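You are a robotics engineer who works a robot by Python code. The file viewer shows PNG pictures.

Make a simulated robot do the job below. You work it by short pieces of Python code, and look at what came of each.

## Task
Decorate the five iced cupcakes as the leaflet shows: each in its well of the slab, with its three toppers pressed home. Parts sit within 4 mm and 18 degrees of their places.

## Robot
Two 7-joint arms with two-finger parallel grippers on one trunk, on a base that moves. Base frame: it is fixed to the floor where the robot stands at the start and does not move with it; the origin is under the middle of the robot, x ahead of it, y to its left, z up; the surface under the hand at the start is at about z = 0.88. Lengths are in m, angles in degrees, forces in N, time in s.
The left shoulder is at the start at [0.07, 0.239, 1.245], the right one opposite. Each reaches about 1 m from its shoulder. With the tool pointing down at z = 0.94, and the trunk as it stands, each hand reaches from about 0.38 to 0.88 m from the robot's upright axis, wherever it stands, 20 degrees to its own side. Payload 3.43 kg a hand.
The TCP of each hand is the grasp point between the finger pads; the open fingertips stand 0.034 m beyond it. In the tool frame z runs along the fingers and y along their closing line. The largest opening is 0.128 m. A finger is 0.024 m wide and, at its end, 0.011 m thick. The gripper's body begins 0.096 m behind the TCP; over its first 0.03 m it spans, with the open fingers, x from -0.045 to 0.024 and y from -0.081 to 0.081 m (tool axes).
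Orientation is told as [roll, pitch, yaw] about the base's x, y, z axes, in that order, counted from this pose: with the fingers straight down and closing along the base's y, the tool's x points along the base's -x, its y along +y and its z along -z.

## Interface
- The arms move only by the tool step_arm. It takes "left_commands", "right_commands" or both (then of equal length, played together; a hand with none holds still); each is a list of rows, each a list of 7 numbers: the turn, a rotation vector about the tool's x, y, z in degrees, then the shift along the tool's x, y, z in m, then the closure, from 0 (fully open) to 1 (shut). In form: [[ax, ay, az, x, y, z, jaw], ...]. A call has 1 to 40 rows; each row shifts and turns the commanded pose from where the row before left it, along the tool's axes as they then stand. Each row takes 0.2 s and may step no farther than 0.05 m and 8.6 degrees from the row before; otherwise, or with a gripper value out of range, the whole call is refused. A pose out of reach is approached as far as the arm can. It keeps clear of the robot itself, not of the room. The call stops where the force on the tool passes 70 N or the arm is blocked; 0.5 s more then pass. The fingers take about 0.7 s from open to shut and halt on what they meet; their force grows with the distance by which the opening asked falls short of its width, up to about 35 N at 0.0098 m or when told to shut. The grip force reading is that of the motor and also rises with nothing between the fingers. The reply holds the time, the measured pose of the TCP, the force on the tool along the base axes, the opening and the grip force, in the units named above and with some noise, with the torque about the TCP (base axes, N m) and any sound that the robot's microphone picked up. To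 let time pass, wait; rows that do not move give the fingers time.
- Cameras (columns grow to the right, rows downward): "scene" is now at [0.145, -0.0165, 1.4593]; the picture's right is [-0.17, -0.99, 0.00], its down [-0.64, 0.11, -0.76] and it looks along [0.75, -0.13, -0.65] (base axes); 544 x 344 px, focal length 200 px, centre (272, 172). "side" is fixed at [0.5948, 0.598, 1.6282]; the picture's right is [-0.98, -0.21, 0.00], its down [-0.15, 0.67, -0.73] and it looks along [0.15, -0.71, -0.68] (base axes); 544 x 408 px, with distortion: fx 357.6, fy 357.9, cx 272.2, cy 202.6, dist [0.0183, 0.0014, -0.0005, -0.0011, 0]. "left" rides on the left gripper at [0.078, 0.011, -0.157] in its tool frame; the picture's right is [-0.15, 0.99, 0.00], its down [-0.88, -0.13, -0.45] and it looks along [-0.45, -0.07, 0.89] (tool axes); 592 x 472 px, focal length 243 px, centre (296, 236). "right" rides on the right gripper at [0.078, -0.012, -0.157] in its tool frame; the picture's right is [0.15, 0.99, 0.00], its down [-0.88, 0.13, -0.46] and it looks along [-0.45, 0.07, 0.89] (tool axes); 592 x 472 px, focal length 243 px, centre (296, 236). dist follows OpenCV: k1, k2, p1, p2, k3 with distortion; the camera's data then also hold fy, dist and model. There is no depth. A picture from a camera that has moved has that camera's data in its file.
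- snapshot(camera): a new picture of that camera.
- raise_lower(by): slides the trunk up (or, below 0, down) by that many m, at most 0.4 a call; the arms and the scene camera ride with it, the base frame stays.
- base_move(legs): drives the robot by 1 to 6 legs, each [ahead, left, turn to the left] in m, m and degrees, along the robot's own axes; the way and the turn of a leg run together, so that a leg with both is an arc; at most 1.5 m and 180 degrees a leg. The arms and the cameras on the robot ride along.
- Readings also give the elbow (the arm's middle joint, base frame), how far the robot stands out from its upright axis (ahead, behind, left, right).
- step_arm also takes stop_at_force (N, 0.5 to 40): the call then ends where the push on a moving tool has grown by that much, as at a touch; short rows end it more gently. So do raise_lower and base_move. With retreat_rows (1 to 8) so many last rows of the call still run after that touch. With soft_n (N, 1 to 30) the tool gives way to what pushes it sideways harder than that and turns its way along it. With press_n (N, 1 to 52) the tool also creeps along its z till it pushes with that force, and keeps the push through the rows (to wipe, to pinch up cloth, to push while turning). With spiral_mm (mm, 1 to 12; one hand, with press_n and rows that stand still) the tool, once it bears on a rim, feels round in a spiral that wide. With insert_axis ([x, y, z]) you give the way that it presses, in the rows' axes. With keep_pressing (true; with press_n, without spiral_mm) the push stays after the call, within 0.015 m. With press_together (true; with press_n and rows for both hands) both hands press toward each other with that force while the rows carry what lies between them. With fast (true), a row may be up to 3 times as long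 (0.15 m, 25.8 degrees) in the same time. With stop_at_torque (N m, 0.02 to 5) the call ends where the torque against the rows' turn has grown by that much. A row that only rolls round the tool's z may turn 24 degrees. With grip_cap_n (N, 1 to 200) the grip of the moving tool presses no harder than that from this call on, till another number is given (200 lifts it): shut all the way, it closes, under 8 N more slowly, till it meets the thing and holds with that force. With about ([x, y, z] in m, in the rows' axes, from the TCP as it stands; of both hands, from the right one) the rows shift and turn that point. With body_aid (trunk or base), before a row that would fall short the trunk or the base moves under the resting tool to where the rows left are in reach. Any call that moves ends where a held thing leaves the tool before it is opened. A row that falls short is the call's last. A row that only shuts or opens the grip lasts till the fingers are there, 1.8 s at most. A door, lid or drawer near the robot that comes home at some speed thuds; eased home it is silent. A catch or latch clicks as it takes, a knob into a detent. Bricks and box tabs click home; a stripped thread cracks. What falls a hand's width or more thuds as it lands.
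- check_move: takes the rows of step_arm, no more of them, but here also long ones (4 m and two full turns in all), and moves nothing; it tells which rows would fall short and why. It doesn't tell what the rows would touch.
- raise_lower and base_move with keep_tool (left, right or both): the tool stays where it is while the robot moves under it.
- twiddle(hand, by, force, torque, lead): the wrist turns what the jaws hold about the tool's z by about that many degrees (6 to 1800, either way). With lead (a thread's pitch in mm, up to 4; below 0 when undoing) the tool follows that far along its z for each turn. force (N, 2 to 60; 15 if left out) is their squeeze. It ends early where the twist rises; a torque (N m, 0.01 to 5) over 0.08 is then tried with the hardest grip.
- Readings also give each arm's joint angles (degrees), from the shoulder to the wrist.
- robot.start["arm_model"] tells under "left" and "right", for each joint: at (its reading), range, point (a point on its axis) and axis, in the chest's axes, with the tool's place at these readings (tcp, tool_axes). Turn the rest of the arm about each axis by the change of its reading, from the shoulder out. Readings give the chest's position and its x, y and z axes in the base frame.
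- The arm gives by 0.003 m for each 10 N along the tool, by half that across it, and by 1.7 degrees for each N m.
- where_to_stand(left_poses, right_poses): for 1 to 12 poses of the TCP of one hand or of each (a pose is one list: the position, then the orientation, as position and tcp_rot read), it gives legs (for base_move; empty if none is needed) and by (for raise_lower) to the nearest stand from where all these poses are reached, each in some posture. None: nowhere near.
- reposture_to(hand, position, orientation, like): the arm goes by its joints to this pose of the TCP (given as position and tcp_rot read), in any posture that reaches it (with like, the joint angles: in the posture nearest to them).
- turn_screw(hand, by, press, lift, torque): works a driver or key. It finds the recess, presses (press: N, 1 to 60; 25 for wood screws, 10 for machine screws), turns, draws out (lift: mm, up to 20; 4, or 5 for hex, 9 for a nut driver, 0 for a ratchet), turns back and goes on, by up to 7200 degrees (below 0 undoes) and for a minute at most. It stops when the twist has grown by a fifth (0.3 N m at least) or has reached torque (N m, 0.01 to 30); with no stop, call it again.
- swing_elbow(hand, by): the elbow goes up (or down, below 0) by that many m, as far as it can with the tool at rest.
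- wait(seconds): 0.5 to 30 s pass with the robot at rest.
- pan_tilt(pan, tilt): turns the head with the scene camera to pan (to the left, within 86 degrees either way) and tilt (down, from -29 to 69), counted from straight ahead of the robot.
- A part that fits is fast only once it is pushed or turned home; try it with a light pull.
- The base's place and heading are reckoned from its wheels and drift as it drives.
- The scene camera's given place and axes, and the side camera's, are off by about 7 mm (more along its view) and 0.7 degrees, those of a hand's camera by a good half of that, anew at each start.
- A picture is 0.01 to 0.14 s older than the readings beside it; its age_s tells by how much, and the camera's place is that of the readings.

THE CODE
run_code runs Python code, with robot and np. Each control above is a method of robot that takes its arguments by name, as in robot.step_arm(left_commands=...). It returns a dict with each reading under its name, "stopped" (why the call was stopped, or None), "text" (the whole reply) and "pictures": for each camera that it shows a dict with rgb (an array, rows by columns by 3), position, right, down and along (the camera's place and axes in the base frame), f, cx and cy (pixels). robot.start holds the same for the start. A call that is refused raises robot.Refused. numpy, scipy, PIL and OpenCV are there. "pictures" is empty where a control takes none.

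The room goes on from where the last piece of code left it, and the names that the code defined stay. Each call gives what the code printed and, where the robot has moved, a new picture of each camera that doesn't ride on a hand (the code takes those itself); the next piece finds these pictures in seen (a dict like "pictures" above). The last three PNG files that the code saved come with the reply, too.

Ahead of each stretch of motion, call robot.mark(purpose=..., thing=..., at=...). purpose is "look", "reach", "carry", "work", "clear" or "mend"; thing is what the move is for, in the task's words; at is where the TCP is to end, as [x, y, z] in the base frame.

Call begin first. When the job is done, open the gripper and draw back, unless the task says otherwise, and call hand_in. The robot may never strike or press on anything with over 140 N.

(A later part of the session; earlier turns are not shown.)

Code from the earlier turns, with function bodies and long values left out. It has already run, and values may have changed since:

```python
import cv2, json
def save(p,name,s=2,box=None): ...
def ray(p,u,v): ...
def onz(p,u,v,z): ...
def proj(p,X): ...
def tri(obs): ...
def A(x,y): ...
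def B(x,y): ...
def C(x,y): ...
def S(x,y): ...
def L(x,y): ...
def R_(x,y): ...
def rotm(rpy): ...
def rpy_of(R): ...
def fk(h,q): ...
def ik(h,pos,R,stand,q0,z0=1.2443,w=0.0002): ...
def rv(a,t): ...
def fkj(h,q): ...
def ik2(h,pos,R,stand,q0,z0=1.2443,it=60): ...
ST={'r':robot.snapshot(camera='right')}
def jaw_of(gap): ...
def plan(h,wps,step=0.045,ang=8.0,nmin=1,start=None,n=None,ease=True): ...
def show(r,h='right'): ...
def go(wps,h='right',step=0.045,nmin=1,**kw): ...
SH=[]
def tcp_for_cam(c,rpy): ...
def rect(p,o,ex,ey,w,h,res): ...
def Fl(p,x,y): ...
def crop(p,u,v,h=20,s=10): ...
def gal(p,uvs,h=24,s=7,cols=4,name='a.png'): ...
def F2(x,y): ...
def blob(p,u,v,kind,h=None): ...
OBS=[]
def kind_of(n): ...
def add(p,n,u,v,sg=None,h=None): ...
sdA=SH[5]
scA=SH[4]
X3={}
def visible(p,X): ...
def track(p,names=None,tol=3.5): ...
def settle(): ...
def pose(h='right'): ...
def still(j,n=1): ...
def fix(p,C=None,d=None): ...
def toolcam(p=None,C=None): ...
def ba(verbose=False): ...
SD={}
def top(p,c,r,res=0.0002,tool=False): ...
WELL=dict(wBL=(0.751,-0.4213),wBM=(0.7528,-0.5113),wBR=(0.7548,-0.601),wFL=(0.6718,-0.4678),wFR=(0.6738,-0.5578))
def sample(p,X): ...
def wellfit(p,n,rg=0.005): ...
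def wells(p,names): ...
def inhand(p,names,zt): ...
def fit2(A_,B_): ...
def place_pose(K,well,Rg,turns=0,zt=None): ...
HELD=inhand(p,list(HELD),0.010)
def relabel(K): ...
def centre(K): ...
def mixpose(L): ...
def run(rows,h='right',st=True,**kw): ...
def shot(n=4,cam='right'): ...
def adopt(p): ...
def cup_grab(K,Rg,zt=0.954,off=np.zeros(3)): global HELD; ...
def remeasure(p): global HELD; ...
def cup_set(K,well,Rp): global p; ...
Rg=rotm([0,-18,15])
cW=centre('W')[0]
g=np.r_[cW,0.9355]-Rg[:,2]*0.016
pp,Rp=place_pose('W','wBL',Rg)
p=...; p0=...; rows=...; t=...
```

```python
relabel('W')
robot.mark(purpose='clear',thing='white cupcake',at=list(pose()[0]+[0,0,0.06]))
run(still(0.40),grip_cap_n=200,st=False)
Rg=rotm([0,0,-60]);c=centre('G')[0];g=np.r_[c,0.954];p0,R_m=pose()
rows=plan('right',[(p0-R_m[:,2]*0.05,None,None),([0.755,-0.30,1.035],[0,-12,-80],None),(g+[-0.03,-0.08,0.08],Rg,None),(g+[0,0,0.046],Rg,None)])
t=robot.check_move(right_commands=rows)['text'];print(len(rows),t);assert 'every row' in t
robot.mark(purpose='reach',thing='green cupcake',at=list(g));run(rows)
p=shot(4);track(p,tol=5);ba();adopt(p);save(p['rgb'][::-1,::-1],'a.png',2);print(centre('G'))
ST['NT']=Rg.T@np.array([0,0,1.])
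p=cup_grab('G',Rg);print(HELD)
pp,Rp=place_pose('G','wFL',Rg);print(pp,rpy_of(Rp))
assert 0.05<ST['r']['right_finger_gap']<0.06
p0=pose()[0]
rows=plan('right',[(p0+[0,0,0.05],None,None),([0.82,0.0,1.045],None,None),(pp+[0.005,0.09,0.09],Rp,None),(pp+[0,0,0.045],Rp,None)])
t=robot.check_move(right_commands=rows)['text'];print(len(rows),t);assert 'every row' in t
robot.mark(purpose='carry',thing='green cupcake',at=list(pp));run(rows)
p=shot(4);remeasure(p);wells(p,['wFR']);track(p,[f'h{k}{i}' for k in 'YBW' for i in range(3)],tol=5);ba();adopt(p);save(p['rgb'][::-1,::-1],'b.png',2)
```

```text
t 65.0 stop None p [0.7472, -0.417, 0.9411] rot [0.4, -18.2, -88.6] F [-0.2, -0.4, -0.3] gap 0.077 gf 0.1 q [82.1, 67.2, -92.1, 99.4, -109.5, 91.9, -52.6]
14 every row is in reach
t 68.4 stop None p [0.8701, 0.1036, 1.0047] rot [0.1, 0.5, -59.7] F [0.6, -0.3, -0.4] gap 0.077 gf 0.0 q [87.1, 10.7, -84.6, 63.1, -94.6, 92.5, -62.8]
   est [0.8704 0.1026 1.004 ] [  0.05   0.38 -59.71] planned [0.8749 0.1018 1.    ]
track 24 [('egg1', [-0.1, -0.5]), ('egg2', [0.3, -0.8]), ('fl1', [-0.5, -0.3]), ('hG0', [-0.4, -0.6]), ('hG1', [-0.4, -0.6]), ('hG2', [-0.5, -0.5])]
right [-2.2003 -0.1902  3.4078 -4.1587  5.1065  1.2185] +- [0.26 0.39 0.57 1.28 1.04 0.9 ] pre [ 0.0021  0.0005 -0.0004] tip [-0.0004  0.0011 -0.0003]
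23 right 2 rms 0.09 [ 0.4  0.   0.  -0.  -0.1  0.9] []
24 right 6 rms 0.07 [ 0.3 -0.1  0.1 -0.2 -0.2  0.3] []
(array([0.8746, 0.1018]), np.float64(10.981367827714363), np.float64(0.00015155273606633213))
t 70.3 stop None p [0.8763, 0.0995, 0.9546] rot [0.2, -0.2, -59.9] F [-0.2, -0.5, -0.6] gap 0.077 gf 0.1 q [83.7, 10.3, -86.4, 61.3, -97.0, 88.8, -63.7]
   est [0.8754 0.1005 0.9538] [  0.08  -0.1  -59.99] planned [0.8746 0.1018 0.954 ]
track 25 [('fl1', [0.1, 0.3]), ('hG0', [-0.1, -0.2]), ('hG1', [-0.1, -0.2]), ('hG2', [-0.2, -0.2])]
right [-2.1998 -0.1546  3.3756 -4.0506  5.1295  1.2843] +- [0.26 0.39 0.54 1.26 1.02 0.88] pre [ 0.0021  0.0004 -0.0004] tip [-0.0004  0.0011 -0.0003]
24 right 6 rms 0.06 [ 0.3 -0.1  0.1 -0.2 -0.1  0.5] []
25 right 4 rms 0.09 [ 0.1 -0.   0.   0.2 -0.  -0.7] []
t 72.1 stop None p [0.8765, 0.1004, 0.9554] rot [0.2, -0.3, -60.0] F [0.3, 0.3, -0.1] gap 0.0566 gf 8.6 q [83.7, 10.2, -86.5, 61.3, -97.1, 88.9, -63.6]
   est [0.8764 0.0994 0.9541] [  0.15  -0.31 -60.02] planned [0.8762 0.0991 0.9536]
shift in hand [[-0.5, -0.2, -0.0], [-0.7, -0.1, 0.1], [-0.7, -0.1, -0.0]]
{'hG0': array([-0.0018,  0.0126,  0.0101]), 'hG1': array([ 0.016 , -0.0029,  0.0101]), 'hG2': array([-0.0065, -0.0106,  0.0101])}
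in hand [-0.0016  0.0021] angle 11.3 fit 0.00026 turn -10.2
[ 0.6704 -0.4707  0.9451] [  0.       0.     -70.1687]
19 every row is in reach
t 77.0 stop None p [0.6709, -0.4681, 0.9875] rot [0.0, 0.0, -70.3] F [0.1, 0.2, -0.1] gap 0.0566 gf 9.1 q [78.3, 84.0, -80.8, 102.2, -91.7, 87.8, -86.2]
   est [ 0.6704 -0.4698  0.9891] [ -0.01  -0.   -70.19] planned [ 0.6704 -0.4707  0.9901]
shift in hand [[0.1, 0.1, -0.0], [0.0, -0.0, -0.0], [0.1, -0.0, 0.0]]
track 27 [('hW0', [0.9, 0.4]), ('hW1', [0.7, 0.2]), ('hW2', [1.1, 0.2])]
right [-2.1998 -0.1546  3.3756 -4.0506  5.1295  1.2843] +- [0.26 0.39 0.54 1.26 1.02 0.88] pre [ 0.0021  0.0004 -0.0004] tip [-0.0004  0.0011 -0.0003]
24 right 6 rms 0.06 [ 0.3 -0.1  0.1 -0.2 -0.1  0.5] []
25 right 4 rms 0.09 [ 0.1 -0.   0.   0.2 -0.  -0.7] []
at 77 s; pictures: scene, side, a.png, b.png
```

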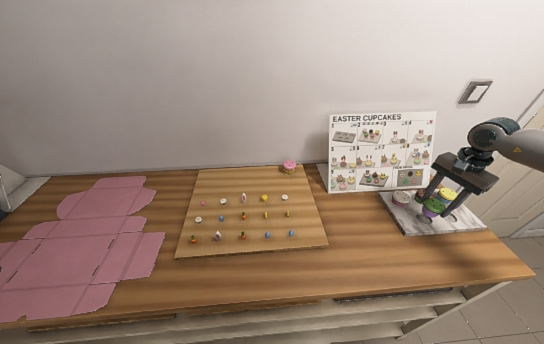

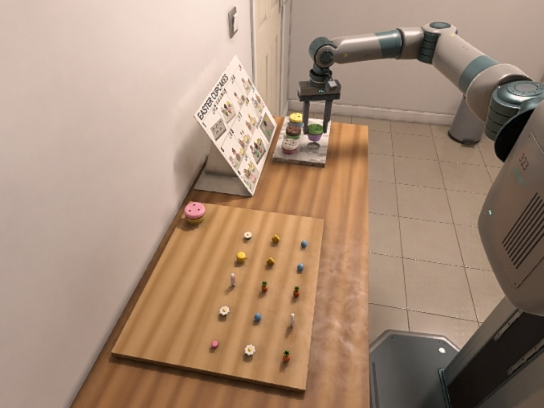

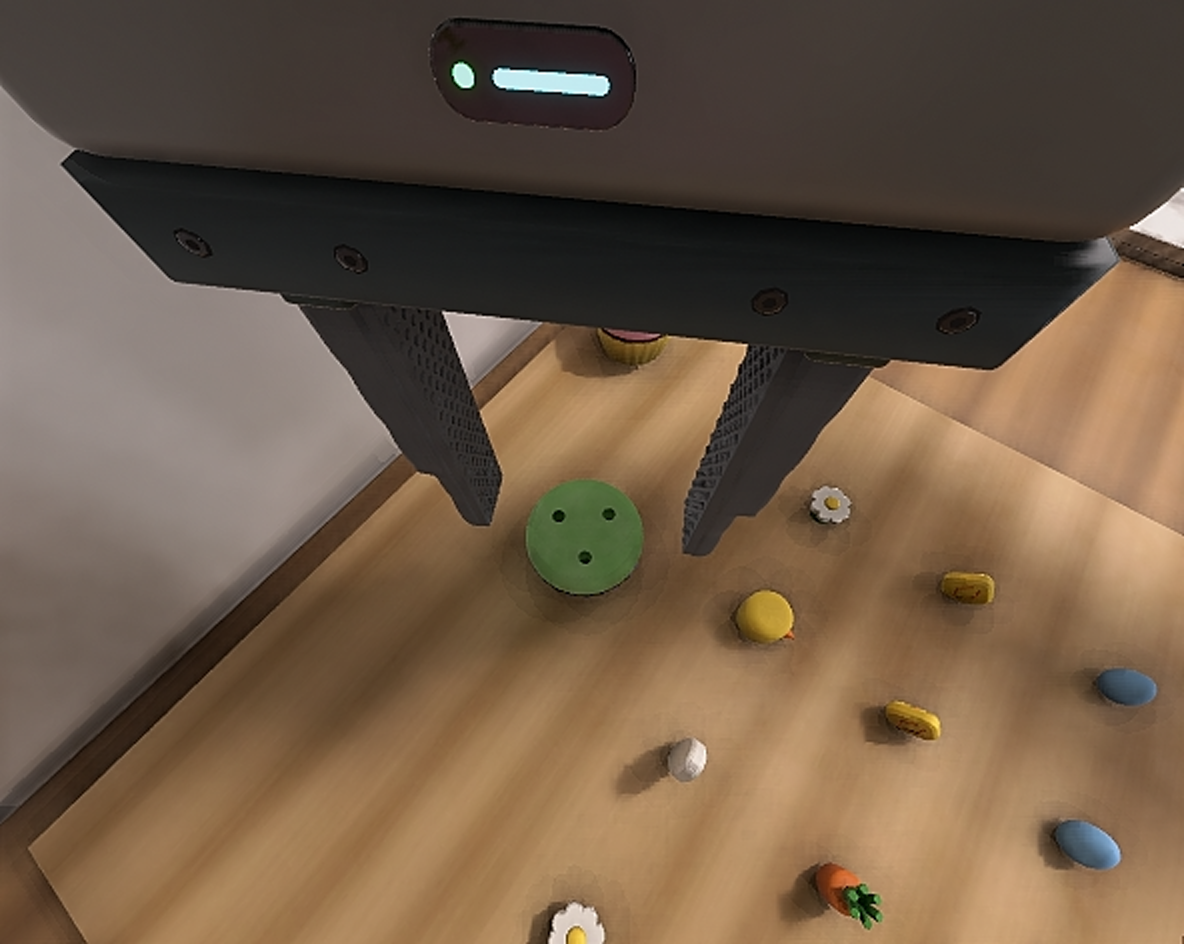

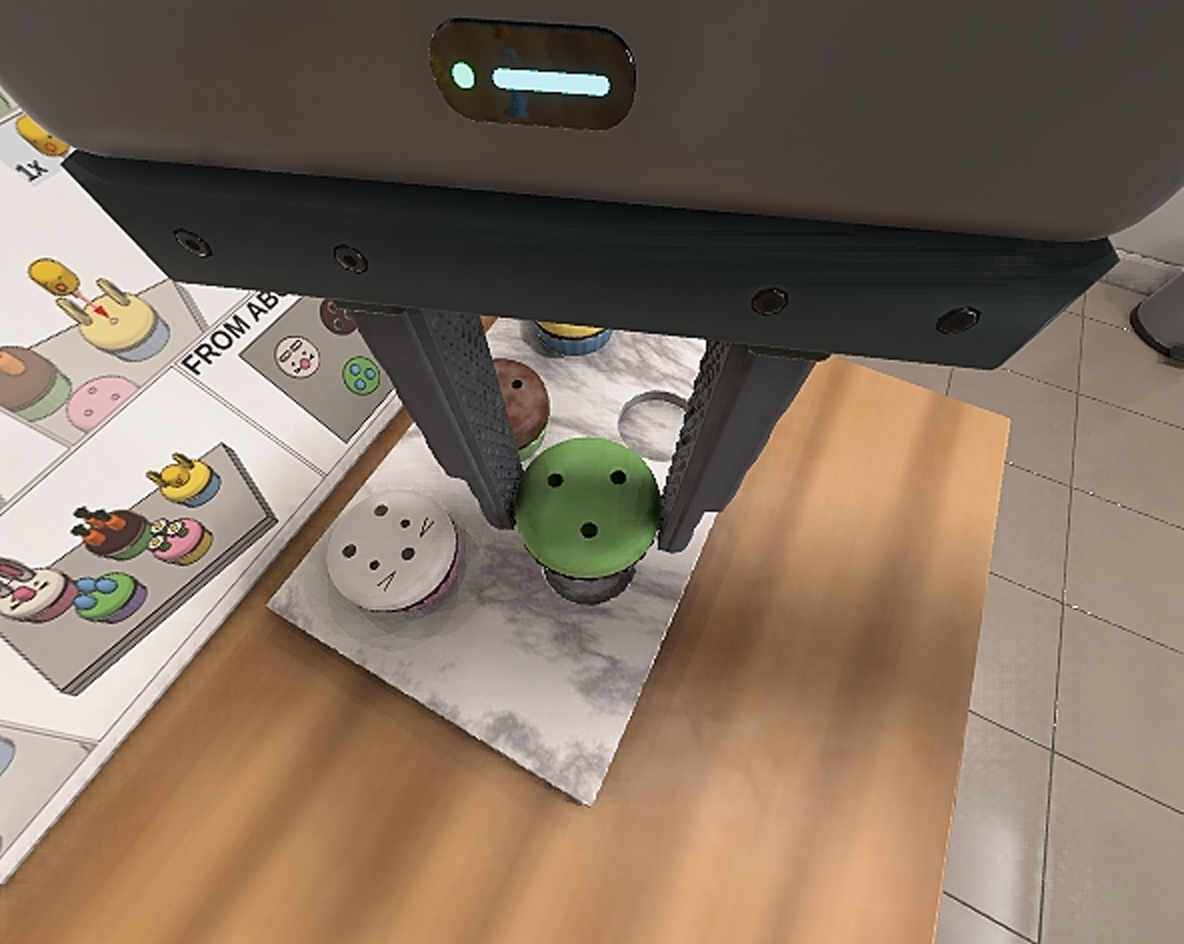

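```python
add(p,'slabFL',*F2(590,806));add(p,'slabBL',*F2(266,606));ba();adopt(p)
robot.mark(purpose='carry',thing='green cupcake',at=list(pp))
dz=cup_set('G','wFL',Rp);track(p,[f'h{k}{i}' for k in 'BW' for i in range(3)],tol=5)
assert abs(dz)<0.002
relabel('G')
robot.mark(purpose='clear',thing='green cupcake',at=list(pose()[0]+[0,0,0.06]))
run(still(0.40),grip_cap_n=200,st=False)
# the third hole of the pink cupcake, from the side picture
X3['hP0']=onz(fix(sdA),*[o[2:4] for o in OBS if o[1]=='hP0'][0],0.9432);print(centre('P'))
Rg=rotm([0,-12,0]);c=centre('P')[0];g=np.r_[c,0.9355]-Rg[:,2]*0.016;p0,R_m=pose()
rows=plan('right',[(p0+[0,0,0.05],None,None),([0.70,-0.36,1.04],[0,-2,-55],None),([0.82,-0.09,1.04],[0,-10,-10],None),(g-Rg[:,2]*0.05,Rg,None)])
t=robot.check_move(right_commands=rows)['text'];print(len(rows),t);assert 'every row' in t
robot.mark(purpose='reach',thing='pink cupcake',at=list(g));run(rows)
p=shot(4);track(p,tol=5);ba();adopt(p);save(p['rgb'][::-1,::-1],'a.png',2);print(centre('P'),[X3[f'hP{i}'] for i in range(3)])
```

```text
right [-2.1532 -0.1996  3.4495 -4.1477  4.8467  1.2181] +- [0.25 0.38 0.52 1.26 1.   0.86] pre [ 0.0021  0.0005 -0.0002] tip [-0.0004  0.0011 -0.0003]
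25 right 4 rms 0.09 [ 0.1 -0.   0.   0.2 -0.  -0.7] []
27 right 2 rms 0.42 [-0.2 -0.3 -0.1 -0.9  0.7  0.5] []
in hand [-0.0012  0.0024] angle 1.2 fit 0.00024 turn -0.1
t 78.0 stop None p [0.671, -0.4719, 0.9576] rot [-0.1, 0.1, -70.1] F [-0.2, 0.2, -0.6] gap 0.0566 gf 8.6 q [75.2, 83.5, -82.2, 101.4, -93.0, 83.5, -86.5]
   est [ 0.6709 -0.4709  0.957 ] [ -0.05   0.05 -70.2 ] planned [ 0.6705 -0.4707  0.9571]
t 79.6 stop stopped in row 5 (right hand): the force on the tool changed by as much as was asked; the commanded pose now lies on the row's line, as far along as the tool got p [0.6707, -0.4707, 0.9454] rot [0.0, 0.1, -70.1] F [0.2, -0.2, -0.8] gap 0.0566 gf 8.3 q [74.0, 83.4, -82.5, 101.3, -93.4, 81.9, -86.4]
   est [ 0.6711 -0.4714  0.9456] [  0.     0.06 -70.1 ] planned [ 0.6705 -0.4707  0.9401]
shift in hand [[0.0, -0.1, 0.0], [0.1, -0.0, 0.0], [0.2, -0.1, 0.0]]
seat dz 0.0005188943146359204
track 28 [('hW0', [0.6, 2.8]), ('hW1', [0.5, 2.6]), ('hW2', [0.7, 2.4])]
t 80.1 stop None p [0.6707, -0.4708, 0.9455] rot [0.0, 0.1, -70.1] F [0.0, 0.4, 0.1] gap 0.0768 gf 0.1 q [74.0, 83.4, -82.5, 101.2, -93.4, 82.0, -86.5]
(array([ 0.9456, -0.0374]), np.float64(-120.36010709077587), np.float64(0.023035404774973456))
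17 every row is in reach
t 84.8 stop None p [0.9319, -0.0393, 1.0007] rot [0.0, -11.9, -0.5] F [-0.4, -0.5, 0.3] gap 0.0768 gf 0.0 q [84.9, 25.8, -82.1, 71.7, -105.5, 86.2, -128.8]
   est [ 0.9321 -0.0379  1.0003] [ -0.01 -11.97  -0.24] planned [ 0.9319 -0.0374  1.0001]
track 29 [('hP1', [-0.8, -0.8]), ('hP2', [-1.2, -0.4]), ('hP0', [-1.4, -0.6])]
right [-2.0848 -0.2463  3.5674 -4.3877  4.6153  1.0608] +- [0.25 0.38 0.52 1.25 0.99 0.85] pre [ 0.0021  0.0005 -0.0003] tip [-0.0004  0.001  -0.0003]
28 right 3 rms 0.05 [ 0.   0.5 -0.   0.   0.   0.9] []
29 right 3 rms 0.08 [ 0.1  0.4  0.1  0.5 -0.2  0. ] []
(array([ 0.9457, -0.038 ]), np.float64(-49.02967751207742), np.float64(0.025928248817050508)) [array([ 0.9545, -0.0272,  0.9422]), array([ 0.9509, -0.0508,  0.9427]), array([ 0.9318, -0.036 ,  0.9433])]
at 85 s; pictures: scene, side, a.png
```

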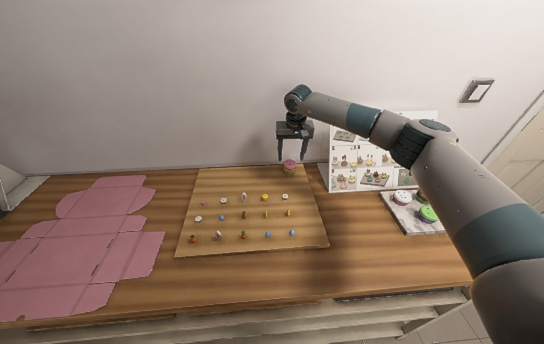

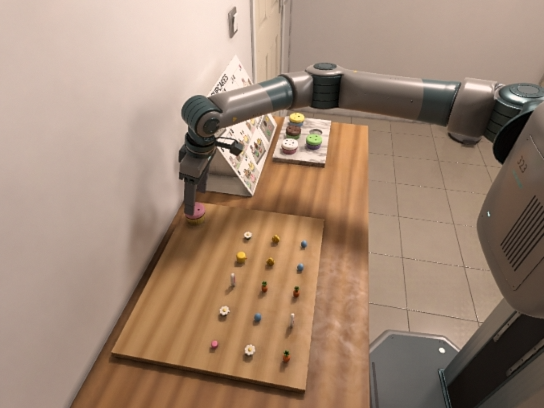

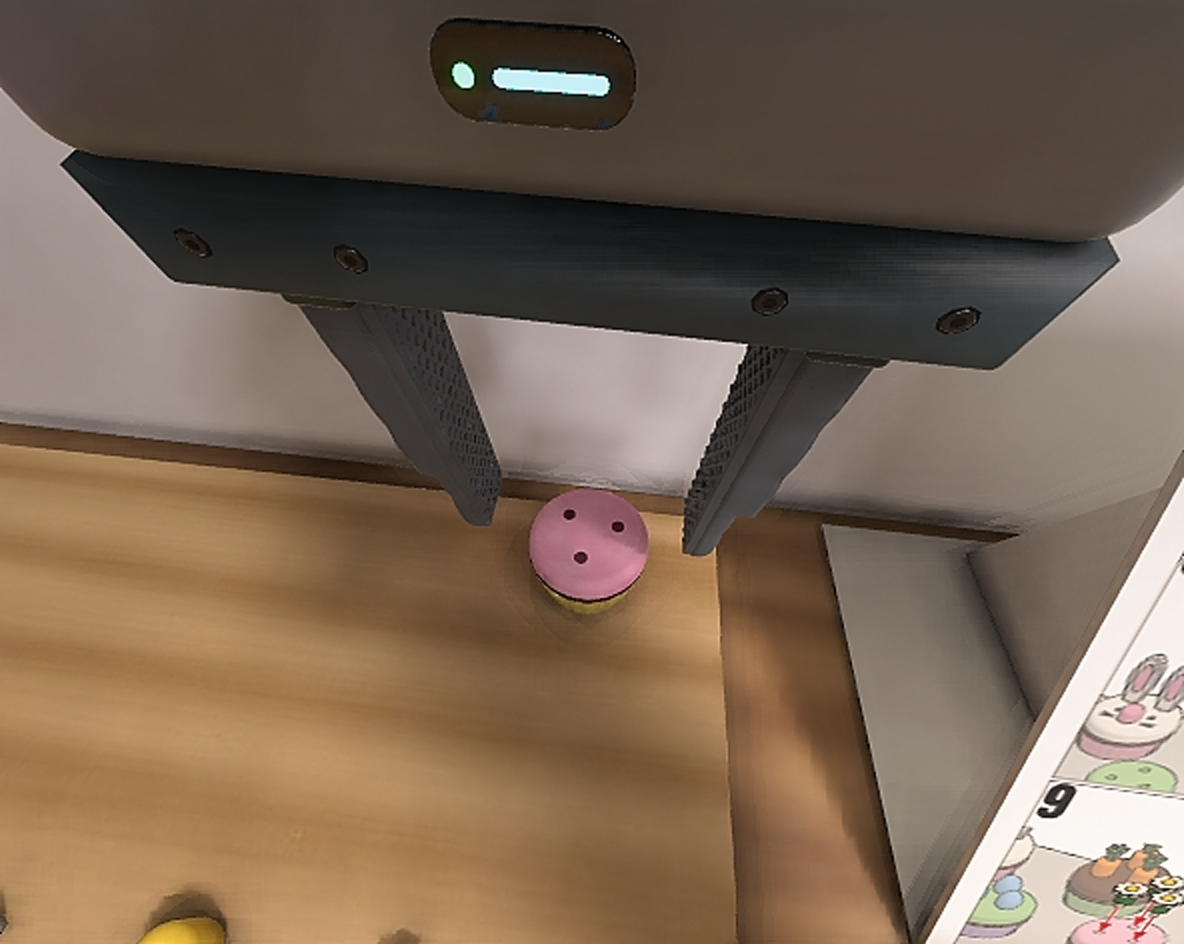

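```python
sw={'hP1':'hP2','hP2':'hP1'}
OBS[:]=[(o[0],sw.get(o[1],o[1]),*o[2:]) for o in OBS];X3['hP1'],X3['hP2']=X3['hP2'],X3['hP1'];print(centre('P'))
ST['NT']=Rg.T@np.array([0,0,1.])
robot.mark(purpose='reach',thing='pink cupcake',at=list(g))
p=cup_grab('P',Rg,0.9355,-Rg[:,2]*0.016);print(HELD)
pp,Rp=place_pose('P','wFR',Rg);print(pp,rpy_of(Rp))
assert 0.05<ST['r']['right_finger_gap']<0.06 and -70<rpy_of(Rp)[2]<-35
p0=pose()[0]
rows=plan('right',[(p0+[-0.008,0,0.05],None,None),([0.80,-0.09,1.045],[0,-12,-12],None),([0.69,-0.30,1.05],[0,-12,-35],None),(pp+[-0.003,0.06,0.09],Rp,None),(pp+[0,0,0.045],Rp,None)])
t=robot.check_move(right_commands=rows)['text'];print(len(rows),t);assert 'every row' in t
robot.mark(purpose='carry',thing='pink cupcake',at=list(pp));run(rows)
p=shot(4);remeasure(p);track(p,[f'h{k}{i}' for k in 'YBWG' for i in range(3)],tol=5);ba();adopt(p);save(p['rgb'][::-1,::-1],'b.png',2)
print(wellfit(p,'wFR'),X3['wFR'])
```

```text
(array([ 0.9457, -0.038 ]), np.float64(51.56234041153277), np.float64(0.00020678335674539916))
t 85.8 stop None p [0.9412, -0.0386, 0.9515] rot [0.0, -11.8, 0.1] F [0.5, 0.3, -0.2] gap 0.0768 gf 0.1 q [81.5, 24.4, -83.3, 67.7, -107.3, 81.9, -131.1]
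   est [ 0.9424 -0.0381  0.9513] [ -0.04 -11.93   0.03] planned [ 0.9424 -0.038   0.9512]
track 30 [('hP1', [-0.7, 0.5]), ('hP2', [-0.5, 0.6]), ('hP0', [-0.2, 0.9])]
right [-2.0357 -0.2955  3.5975 -4.6078  4.4477  1.0188] +- [0.25 0.38 0.51 1.23 0.98 0.85] pre [ 0.0021  0.0006 -0.0003] tip [-0.0004  0.001  -0.0003]
29 right 3 rms 0.08 [ 0.2  0.3  0.2  0.4 -0.5  0.1] []
30 right 3 rms 0.07 [-0.2  0.2 -0.2 -0.   0.1 -0.1] []
t 87.5 stop None p [0.9409, -0.0386, 0.9514] rot [-0.1, -12.1, 0.0] F [0.9, -0.4, -0.5] gap 0.0565 gf 7.5 q [81.5, 24.4, -83.4, 67.8, -107.4, 81.9, -131.0]
   est [ 0.9423 -0.0381  0.9514] [ -0.12 -11.96   0.04] planned [ 0.9423 -0.038   0.9513]
shift in hand [[-0.2, -0.1, -0.1], [-0.3, -0.1, 0.4], [-0.3, -0.2, -0.1]]
{'hP0': array([-0.0104,  0.0107,  0.0108]), 'hP1': array([0.0114, 0.0018, 0.0062]), 'hP2': array([-0.0071, -0.013 ,  0.0101])}
in hand [ 0.0039 -0.0002] angle 52.0 fit 8e-05 turn -50.9
[ 0.6687 -0.5556  0.9434] [ -0.     -12.     -50.8737]
19 every row is in reach
t 92.5 stop None p [0.6718, -0.5563, 0.9842] rot [0.4, -12.2, -50.9] F [0.2, 0.2, -0.5] gap 0.0565 gf 7.9 q [72.8, 89.7, -77.1, 100.9, -102.2, 80.7, -111.3]
   est [ 0.6721 -0.5569  0.9852] [  0.35 -12.26 -50.86] planned [ 0.6687 -0.5556  0.9884]
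shift in hand [[0.1, 0.1, -0.0], [-0.0, 0.0, 0.0], [0.1, -0.0, -0.0]]
track 32 [('hY0', [0.9, -1.0]), ('hY1', [0.8, -0.8]), ('hB0', [-1.1, 0.9]), ('hB1', [-1.6, 0.9]), ('hW0', 'x'), ('hW1', 'x'), ('hW2', 'x'), ('hG0', [-0.1, -1.0]), ('hG1', [-0.1, -1.3]), ('hG2', [-0.0, -1.1])]
right [-2.0083 -0.3084  3.5492 -4.7322  4.4129  0.8021] +- [0.24 0.38 0.51 1.22 0.97 0.83] pre [ 0.0021  0.0005 -0.0003] tip [-0.0004  0.001  -0.0003]
30 right 3 rms 0.07 [-0.2  0.2 -0.2 -0.   0.1 -0.1] []
32 right 3 rms 0.04 [-0.2  0.2 -0.2  0.1  0.6  0.5] []
(array([ 0.6717, -0.5584,  0.9   ]), np.float64(0.5621982202399629)) [ 0.671  -0.5588  0.8995]
at 92 s; pictures: scene, side, b.png
```

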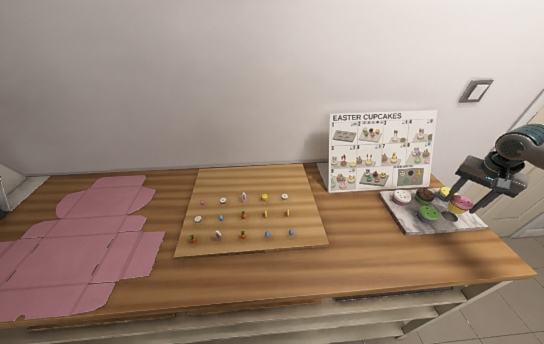

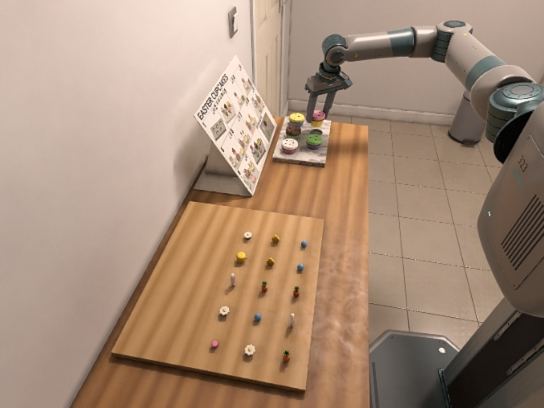

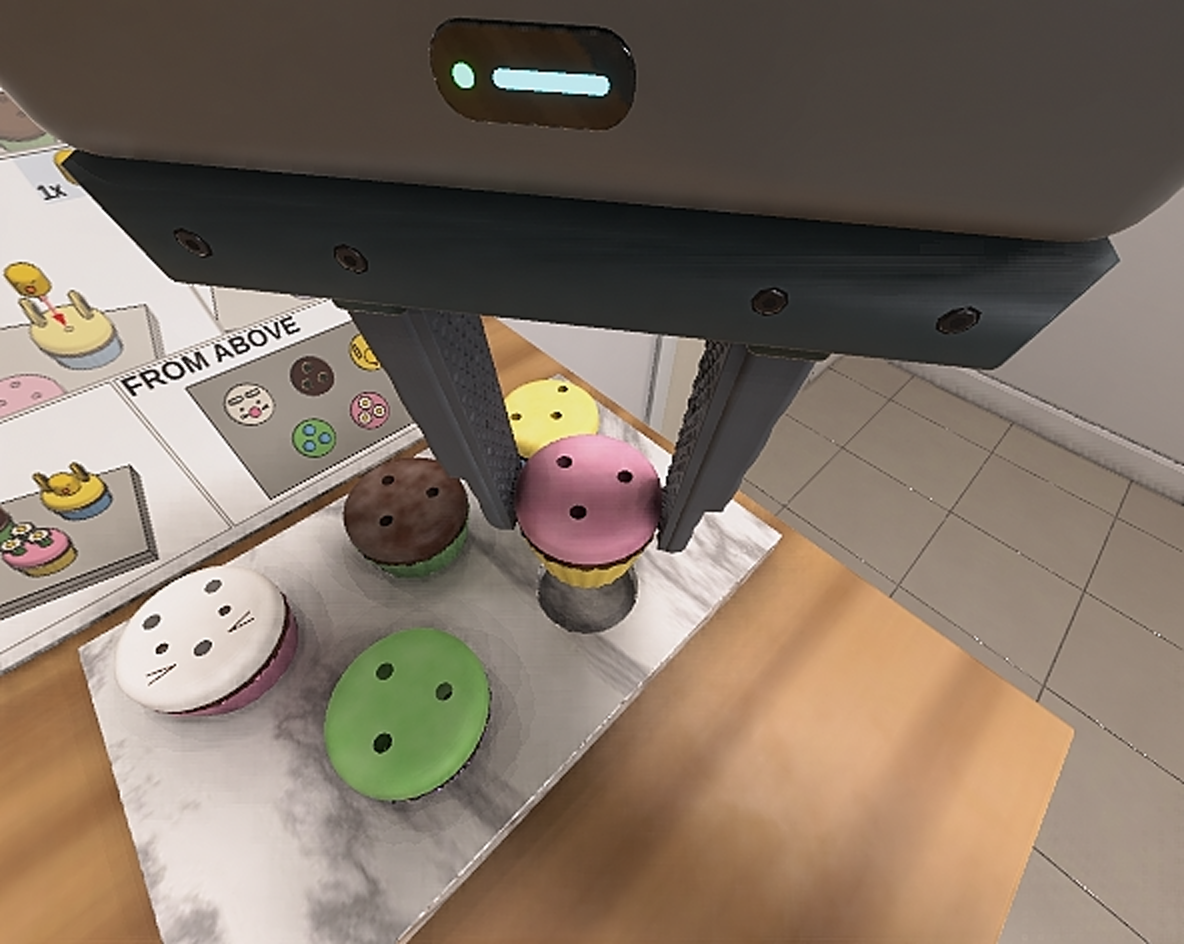

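```python
print([X3[f'hW{i}'] for i in range(3)])
for n,xy in dict(hW0=(202,648),hW1=(213,586),hW2=(151,622),hB2=(433,492),slabFR=(782,538),slabBL=(79,650)).items(): add(p,n,*F2(*xy),h=7)
OBS.append((p,'wFR',*proj(fix(p),wellfit(p,'wFR')[0])[0],0.5))
ba();adopt(p)
for K in 'WBYG': print(K,centre(K),[X3[f'h{K}{i}'][2].round(4) for i in range(3)])
robot.mark(purpose='carry',thing='pink cupcake',at=list(pp))
dz=cup_set('P','wFR',Rp);track(p,[f'h{k}{i}' for k in 'YBWG' for i in range(3)],tol=5);ba();save(p['rgb'][::-1,::-1],'a.png',2)
for K in 'WBYG': print(K,centre(K),[X3[f'h{K}{i}'][2].round(4) for i in range(3)])
for n in WELL: print(n,X3[n])
```

```text
[array([ 0.7308, -0.4211,  0.9439]), array([ 0.754 , -0.4313,  0.9432]), array([ 0.7549, -0.4105,  0.9415])]
right [-1.9969 -0.3413  3.5998 -4.7696  4.3107  0.8067] +- [0.24 0.37 0.5  1.21 0.93 0.82] pre [ 0.0022  0.0005 -0.    ] tip [-0.0004  0.001  -0.0003]
30 right 3 rms 0.07 [-0.2  0.2 -0.2 -0.   0.1 -0.1] []
32 right 10 rms 0.11 [-0.2  0.1 -0.1  0.1  0.7 -0.1] []
W (array([ 0.749 , -0.4219]), np.float64(0.9592694732120377), np.float64(0.00012605830869782952)) [np.float64(0.9341), np.float64(0.9342), np.float64(0.9342)]
B (array([ 0.7502, -0.5116]), np.float64(0.9620137429558818), np.float64(0.00023122855988000346)) [np.float64(0.934), np.float64(0.9339), np.float64(0.9338)]
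Y (array([ 0.7519, -0.6014]), np.float64(-0.1281852834782567), np.float64(0.0009065290362867406)) [np.float64(0.9343), np.float64(0.9349), np.float64(0.9347)]
G (array([ 0.6699, -0.4689]), np.float64(0.9985858579152798), np.float64(0.0002179594001543439)) [np.float64(0.9355), np.float64(0.9355), np.float64(0.9355)]
in hand [ 0.0023 -0.0031] angle 1.1 fit 8e-05 turn 0.0
t 93.6 stop None p [0.6666, -0.5567, 0.955] rot [0.0, -11.8, -50.7] F [-0.6, 0.3, -0.4] gap 0.0565 gf 7.4 q [70.1, 89.4, -78.9, 100.7, -103.0, 77.0, -110.4]
   est [ 0.6682 -0.556   0.9554] [ -0.03 -11.93 -50.78] planned [ 0.6691 -0.5555  0.9554]
t 95.3 stop stopped in row 5 (right hand): the force on the tool changed by as much as was asked; the commanded pose now lies on the row's line, as far along as the tool got p [0.6693, -0.5551, 0.941] rot [0.0, -11.8, -50.7] F [-0.2, -0.7, -0.3] gap 0.0565 gf 6.7 q [68.8, 88.9, -79.5, 100.3, -103.6, 75.2, -109.8]
   est [ 0.6693 -0.5552  0.9414] [ -0.02 -11.81 -50.72] planned [ 0.6691 -0.5555  0.9384]
shift in hand [[0.0, 0.0, -0.0], [0.1, 0.0, -0.0], [0.1, 0.0, -0.0]]
seat dz -0.0020662212072364294
track 33 [('hB0', [-0.9, -0.7]), ('hB1', [-0.9, -0.7]), ('hW0', [-1.1, -1.2]), ('hW1', [-1.0, -1.0]), ('hW2', [-1.1, -1.0]), ('hG0', [-1.5, -2.7]), ('hG1', [-1.5, -3.0]), ('hG2', [-1.4, -2.9])]
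right [-2.0218 -0.3067  3.6366 -4.6031  4.394   0.9522] +- [0.23 0.37 0.49 1.19 0.92 0.81] pre [ 0.0021  0.0005 -0.0001] tip [-0.0004  0.001  -0.0003]
32 right 13 rms 0.09 [-0.4 -0.1 -0.2  0.1  0.9  0. ] []
33 right 8 rms 0.05 [ 0.4  0.1  0.2  0.5 -0.5 -0.8] []
W (array([ 0.7492, -0.4219]), np.float64(0.910579577655685), np.float64(7.575889138944358e-05)) [np.float64(0.9336), np.float64(0.9337), np.float64(0.9337)]
B (array([ 0.7502, -0.5118]), np.float64(0.8678847293703212), np.float64(0.0002108228025339276)) [np.float64(0.9337), np.float64(0.9336), np.float64(0.9336)]
Y (array([ 0.7519, -0.6015]), np.float64(0.06594065724390291), np.float64(0.0007697584533200574)) [np.float64(0.934), np.float64(0.9349), np.float64(0.9347)]
G (array([ 0.6696, -0.4685]), np.float64(1.5688253825564267), np.float64(0.00019027027379103778)) [np.float64(0.9332), np.float64(0.934), np.float64(0.9328)]
wBL [ 0.7488 -0.4221  0.8998]
wBM [ 0.7506 -0.5121  0.8996]
wBR [ 0.7521 -0.601   0.9002]
wFL [ 0.6694 -0.4685  0.8996]
wFR [ 0.6713 -0.5586  0.8999]
at 95 s; pictures: scene, side, a.png
```

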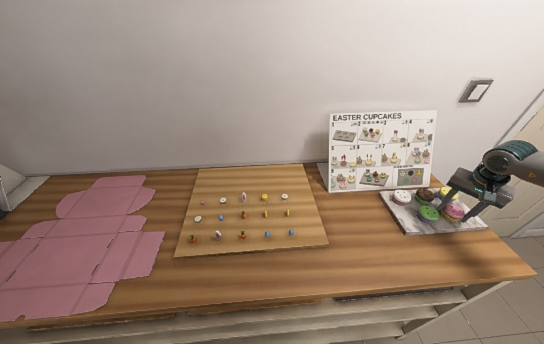

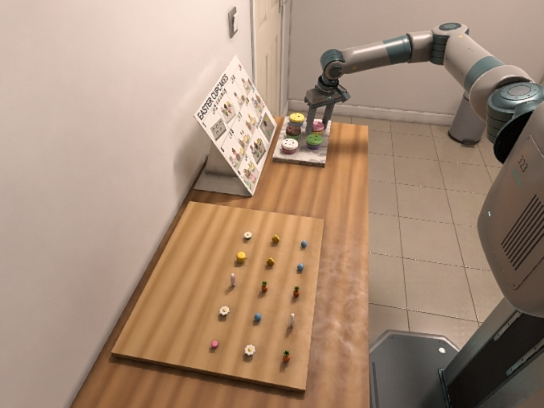

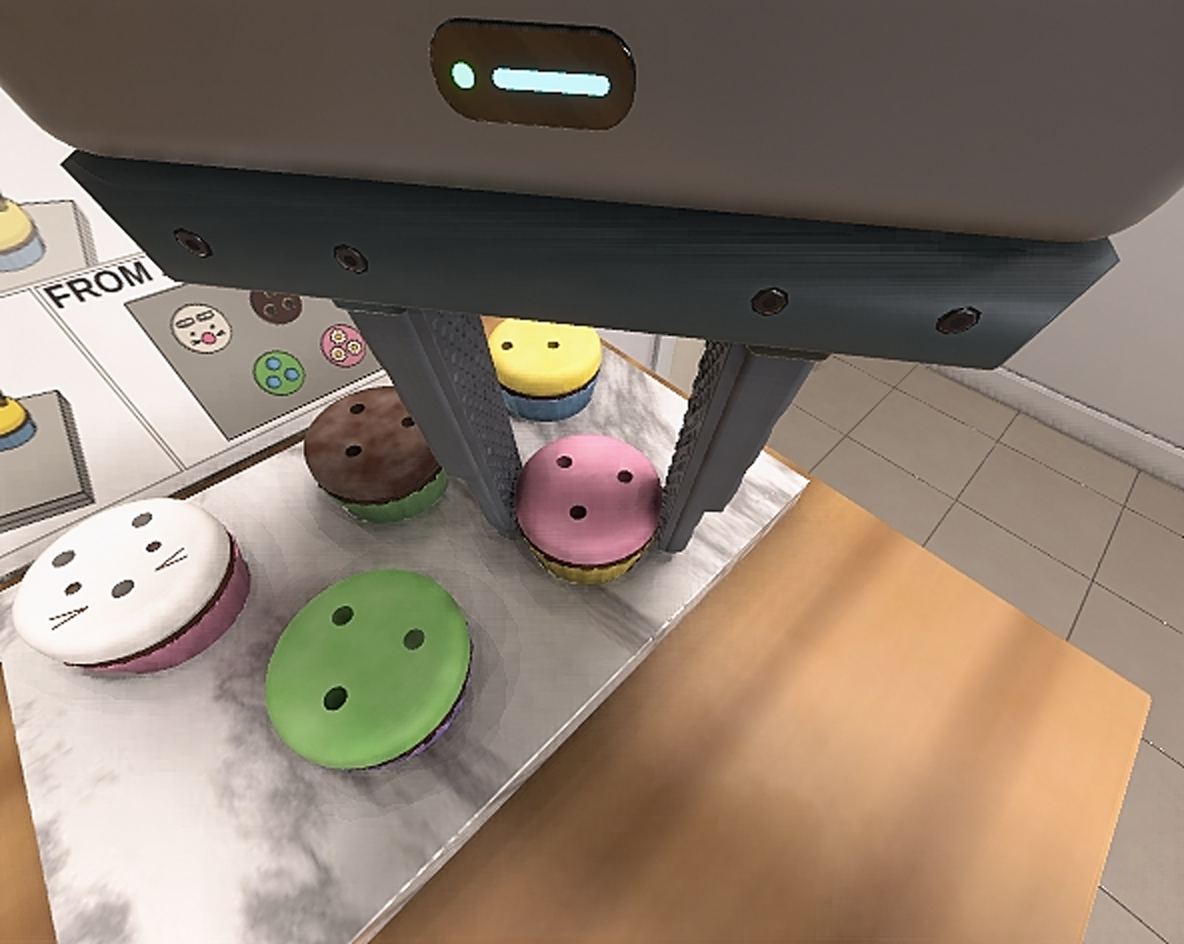

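```python
for n in ['egg1','egg2','egg3','fl1','fl2','fl3','nose','bFR','bFL']: print(n,X3[n],SD[n])
GRID=[['egg1','egg2','car1','ear2','car3'],['wing1','wing2','car2','egg3','fl3'],['fl1','head','ear1','fl2','nose']]
ij={n:(0.075*i,0.075*j) for i,row in enumerate(GRID) for j,n in enumerate(row)}
kn=['egg1','egg2','egg3','fl1','fl2','fl3','nose']
t,th,e=fit2([ij[n] for n in kn],[X3[n] for n in kn]);print(t,th,e);BTH=th
TP={n:rv([0,0,1],np.radians(th))[:2,:2]@ij[n]+t for n in ij}
for n in TP: print(n,TP[n],(X3[n][:2]-TP[n])*1e3 if n in X3 else '')
ZB=0.8985
def vplane(p,xy,ex=None,w=0.04,h=0.06,res=0.0002,z0=ZB-0.01):
    q=fix(p);c=np.r_[xy,z0]
    if ex is None: d=c-q['position'];ex=np.array([d[1],-d[0],0]);ex/=np.linalg.norm(ex)
    im=rect(q,c-np.array(ex)*w/2+[0,0,h],ex,[0,0,-1],w-res/2,h-res/2,res).copy()
    for z in np.arange(0,h-0.01,0.01): y=int((h-0.01-z)/res);cv2.line(im,(0,y),(12,y),(255,0,0),1)
    cv2.line(im,(int(w/2/res),0),(int(w/2/res),15),(255,0,0),1);cv2.line(im,(int(w/2/res),im.shape[0]-15),(int(w/2/res),im.shape[0]),(255,0,0),1)
    d=c+[0,0,0.02]-q['position'];cv2.putText(im,f"{p['id']} {np.degrees(np.arctan2(np.hypot(d[0],d[1]),-d[2])):.0f}",(15,14),0,0.45,(255,255,255),1);return im
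ex_=np.array([np.cos(np.radians(th)),np.sin(np.radians(th)),0]);ey_=np.array([-ex_[1],ex_[0],0])
row1=[vplane(SH[i],TP['ear1'],-ey_) for i in (6,7,9,10)]+[vplane(scA,TP['ear1'],-ey_),vplane(scA,TP['ear2'],-ey_),vplane(SH[7],TP['ear2'],ex_),vplane(sdA,TP['ear1'],ex_)]
row2=[vplane(SH[i],TP['wing2'],ex_) for i in (6,7,9,10)]+[vplane(SH[i],TP['wing1'],ex_) for i in (6,24,25)]+[vplane(sdA,TP['wing2'],ex_)]
row3=[vplane(SH[i],TP['car2']) for i in (6,7,9,10)]+[vplane(SH[6],TP['car1'])]+[vplane(SH[i],TP['head']) for i in (6,10,14)]
row4=[vplane(SH[6],TP['egg2']),vplane(SH[7],TP['egg3']),vplane(SH[25],TP['egg2']),vplane(SH[7],TP['nose']),vplane(sdA,TP['nose']),vplane(SH[6],TP['fl1']),vplane(SH[7],TP['fl2']),vplane(SH[7],TP['fl3'])]
save(np.vstack([np.hstack(r) for r in (row1,row2,row3,row4)]),'a.png',1)
```

```text
egg1 [ 0.636  -0.0054  0.9086] [0.0002 0.0002 0.0008]
egg2 [0.6341 0.0693 0.9087] [0.0002 0.0003 0.0008]
egg3 [0.7053 0.221  0.909 ] [0.0005 0.0007 0.0011]
fl1 [ 0.7861 -0.0015  0.9138] [0.0003 0.0003 0.0007]
fl2 [0.7806 0.2238 0.9133] [0.0006 0.0007 0.0012]
fl3 [0.7036 0.2966 0.9139] [0.0005 0.0008 0.0011]
nose [0.7785 0.2979 0.9064] [0.0004 0.0006 0.001 ]
bFR [ 0.5941 -0.1168  0.8961] [0.0006 0.0008 0.0016]
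bFL [0.5824 0.3429 0.8982] [0.0008 0.0008 0.0014]
[ 0.6361 -0.0055] 1.4506865638449342 0.000526466086197247
egg1 [ 0.6361 -0.0055] [-0.1206  0.0098]
egg2 [0.6342 0.0695] [-0.1031 -0.2297]
car1 [0.6323 0.1445] 
ear2 [0.6304 0.2195] 
car3 [0.6285 0.2944] 
wing1 [ 0.7111 -0.0036] 
wing2 [0.7092 0.0714] 
car2 [0.7073 0.1464] 
egg3 [0.7054 0.2214] [-0.1407 -0.3659]
fl3 [0.7035 0.2963] [0.1427 0.2378]
fl1 [ 0.7861 -0.0017] [0.0465 0.1849]
head [0.7842 0.0733] 
ear1 [0.7823 0.1483] 
fl2 [0.7804 0.2233] [0.1833 0.5265]
nose [0.7785 0.2982] [-0.0081 -0.3632]
at 95 s; pictures: a.png
```

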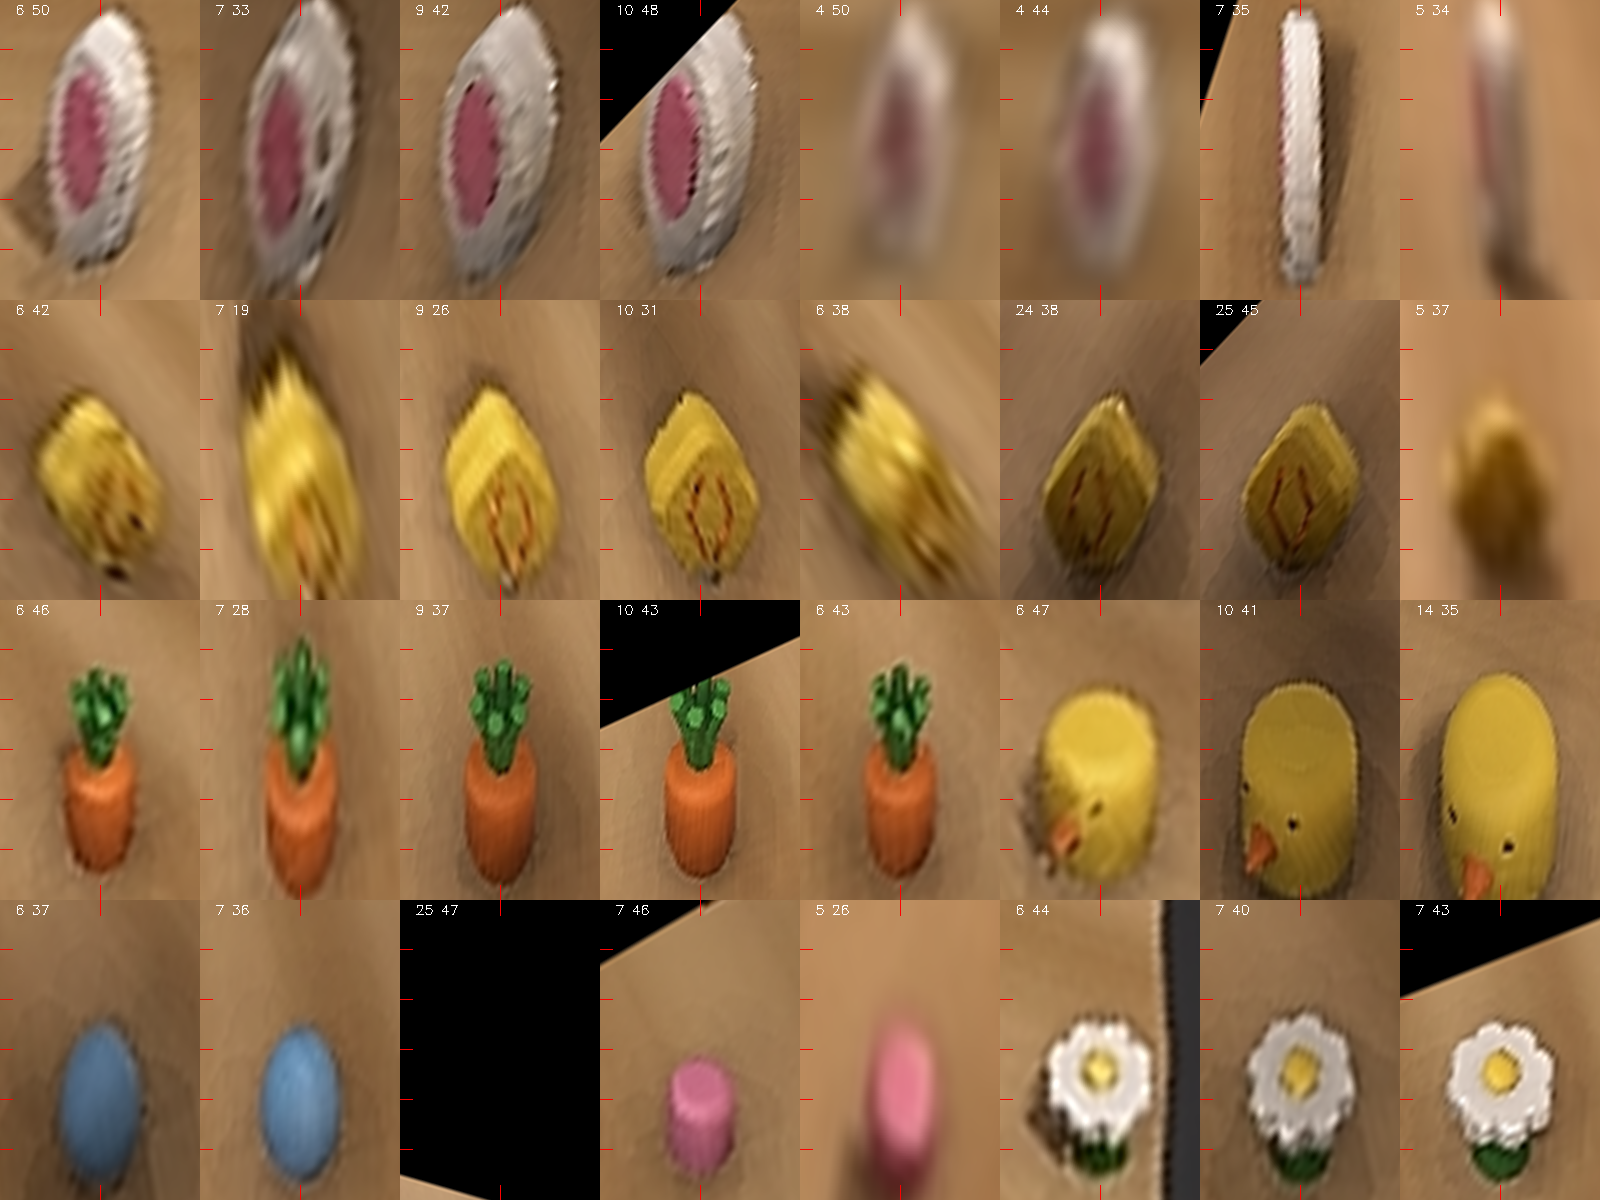

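```python
relabel('P');ZB=0.898;ZC=0.9337
def kind_of(n):
    if n.startswith('bh_') or (n[0]=='h' and n[1] in 'WYBGP'): return 'hole'
    return 'egg' if n.startswith('egg') else 'fl' if n.startswith('fl') else 'nose' if n=='nose' else None
# height, width between the fingers, fingertip height over the topper's foot
SPEC=dict(ear=(0.044,0.008,0.010),nose=(0.013,0.013,0.003),car=(0.033,0.014,0.004),wing=(0.026,0.007,0.005),head=(0.022,0.023,0.012),egg=(0.021,0.016,0.003),fl=(0.017,0.021,0.004))
def spec(n): return SPEC[n.rstrip('123')]
Y0=-0.0003
def grasp_pose(n,yaw,off=0.0):
    R=rotm([0,0,yaw+BTH]);return np.r_[TP[n],ZB+spec(n)[2]+0.034]-R@[off,Y0,0],R
def to_topper(n,yaw,off=0.0,lift=0.05,axis=False):
    g,R=grasp_pose(n,yaw,off);H,w,ft=spec(n);hov=g+[0,0,H-ft+0.012];p0,R_m=pose();j=jaw_of(w+0.013)
    y0=np.degrees(np.arctan2(R_m[1,1],R_m[0,1]))-90;y0=(y0+200)%360-200;y0=y0-360 if y0>30 else y0
    up_=p0-R_m[:,2]*lift if axis else p0+[0,0,lift];zt=max(up_[2]+0.012,1.035)
    a=up_+(hov-up_)*0.17;a[2]=zt;b=up_+(hov-up_)*0.88;b[2]=max(hov[2]+0.03,1.02)
    f=lambda s:[0,0,y0+(yaw+BTH-y0)*s]
    rows=plan('right',[(up_,None,None),(a,f(0.15),None),(b,f(0.95),j),(hov,R,j)])
    t=robot.check_move(right_commands=rows)['text'];assert 'every row' in t,t
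    robot.mark(purpose='reach',thing=THING[n.rstrip('123')],at=list(g));run(rows)
    p=shot(4);track(p,tol=5);ba();adopt(p);return p
THING=dict(ear='bunny ear topper',nose='bunny nose topper',car='carrot topper',wing='chick wing topper',head='chick head topper',egg='egg topper',fl='flower topper')
def mark_pts(p,Xs,c,name='a.png',h=45,s=8):
    q=fix(p);u,v=proj(q,c)[0];im,u0,v0=crop(p,u,v,h,s);im=im.copy()
    for X in Xs:
        uv=(proj(q,X)-[u0,v0])*s
        if len(uv)==1: cv2.drawMarker(im,tuple(uv[0].astype(int)),(255,0,0),cv2.MARKER_CROSS,8,1)
        else: cv2.polylines(im,[uv.astype(np.int32)],False,(0,255,255),1)
    im=np.ascontiguousarray(im[::-1,::-1])
    if name: save(im,name,1)
    return im
def ring(c,r): th=np.linspace(0,2*np.pi,40);return np.array(c)+r*np.c_[np.cos(th),np.sin(th),0*th]
robot.mark(purpose='clear',thing='pink cupcake',at=list(pose()[0]+[0,0,0.06]))
run(still(0.40),grip_cap_n=200,st=False)
p=to_topper('ear1',-90,axis=True);save(p['rgb'][::-1,::-1],'a.png',2)
c=np.r_[TP['ear1'],ZB];mark_pts(p,[np.array([c,c+[0,0,0.044]]),c+[0,0,0.044],c],c+[0,0,0.03],'b.png')
```

```text
t 95.9 stop None p [0.6693, -0.5552, 0.9409] rot [0.0, -11.8, -50.7] F [0.7, -0.4, 0.0] gap 0.0765 gf 0.0 q [68.8, 88.9, -79.5, 100.2, -103.6, 75.3, -109.9]
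t 101.2 stop None p [0.783, 0.148, 0.989] rot [0.1, 0.0, -88.5] F [0.2, 0.0, 0.0] gap 0.0212 gf 0.1 q [81.5, 10.6, -79.1, 80.6, -100.0, 97.5, -17.5]
   est [0.7826 0.1476 0.9886] [  0.02  -0.01 -88.56] planned [0.7826 0.1483 0.988 ]
track 34 [('egg2', [-0.2, 0.7]), ('egg3', [-0.1, 0.7]), ('fl2', [-1.1, 1.6])]
right [-2.0486 -0.2713  3.5015 -4.412   4.4412  1.0163] +- [0.23 0.36 0.48 1.15 0.89 0.8 ] pre [ 0.0023  0.0005 -0.0001] tip [-0.0004  0.0011 -0.0003]
33 right 8 rms 0.05 [ 0.4  0.1  0.2  0.6 -0.5 -0.8] []
34 right 3 rms 0.1 [ 0.   0.3 -0.   0.7 -0.2 -0.5] []
at 101 s; pictures: scene, side, a.png, b.png
```

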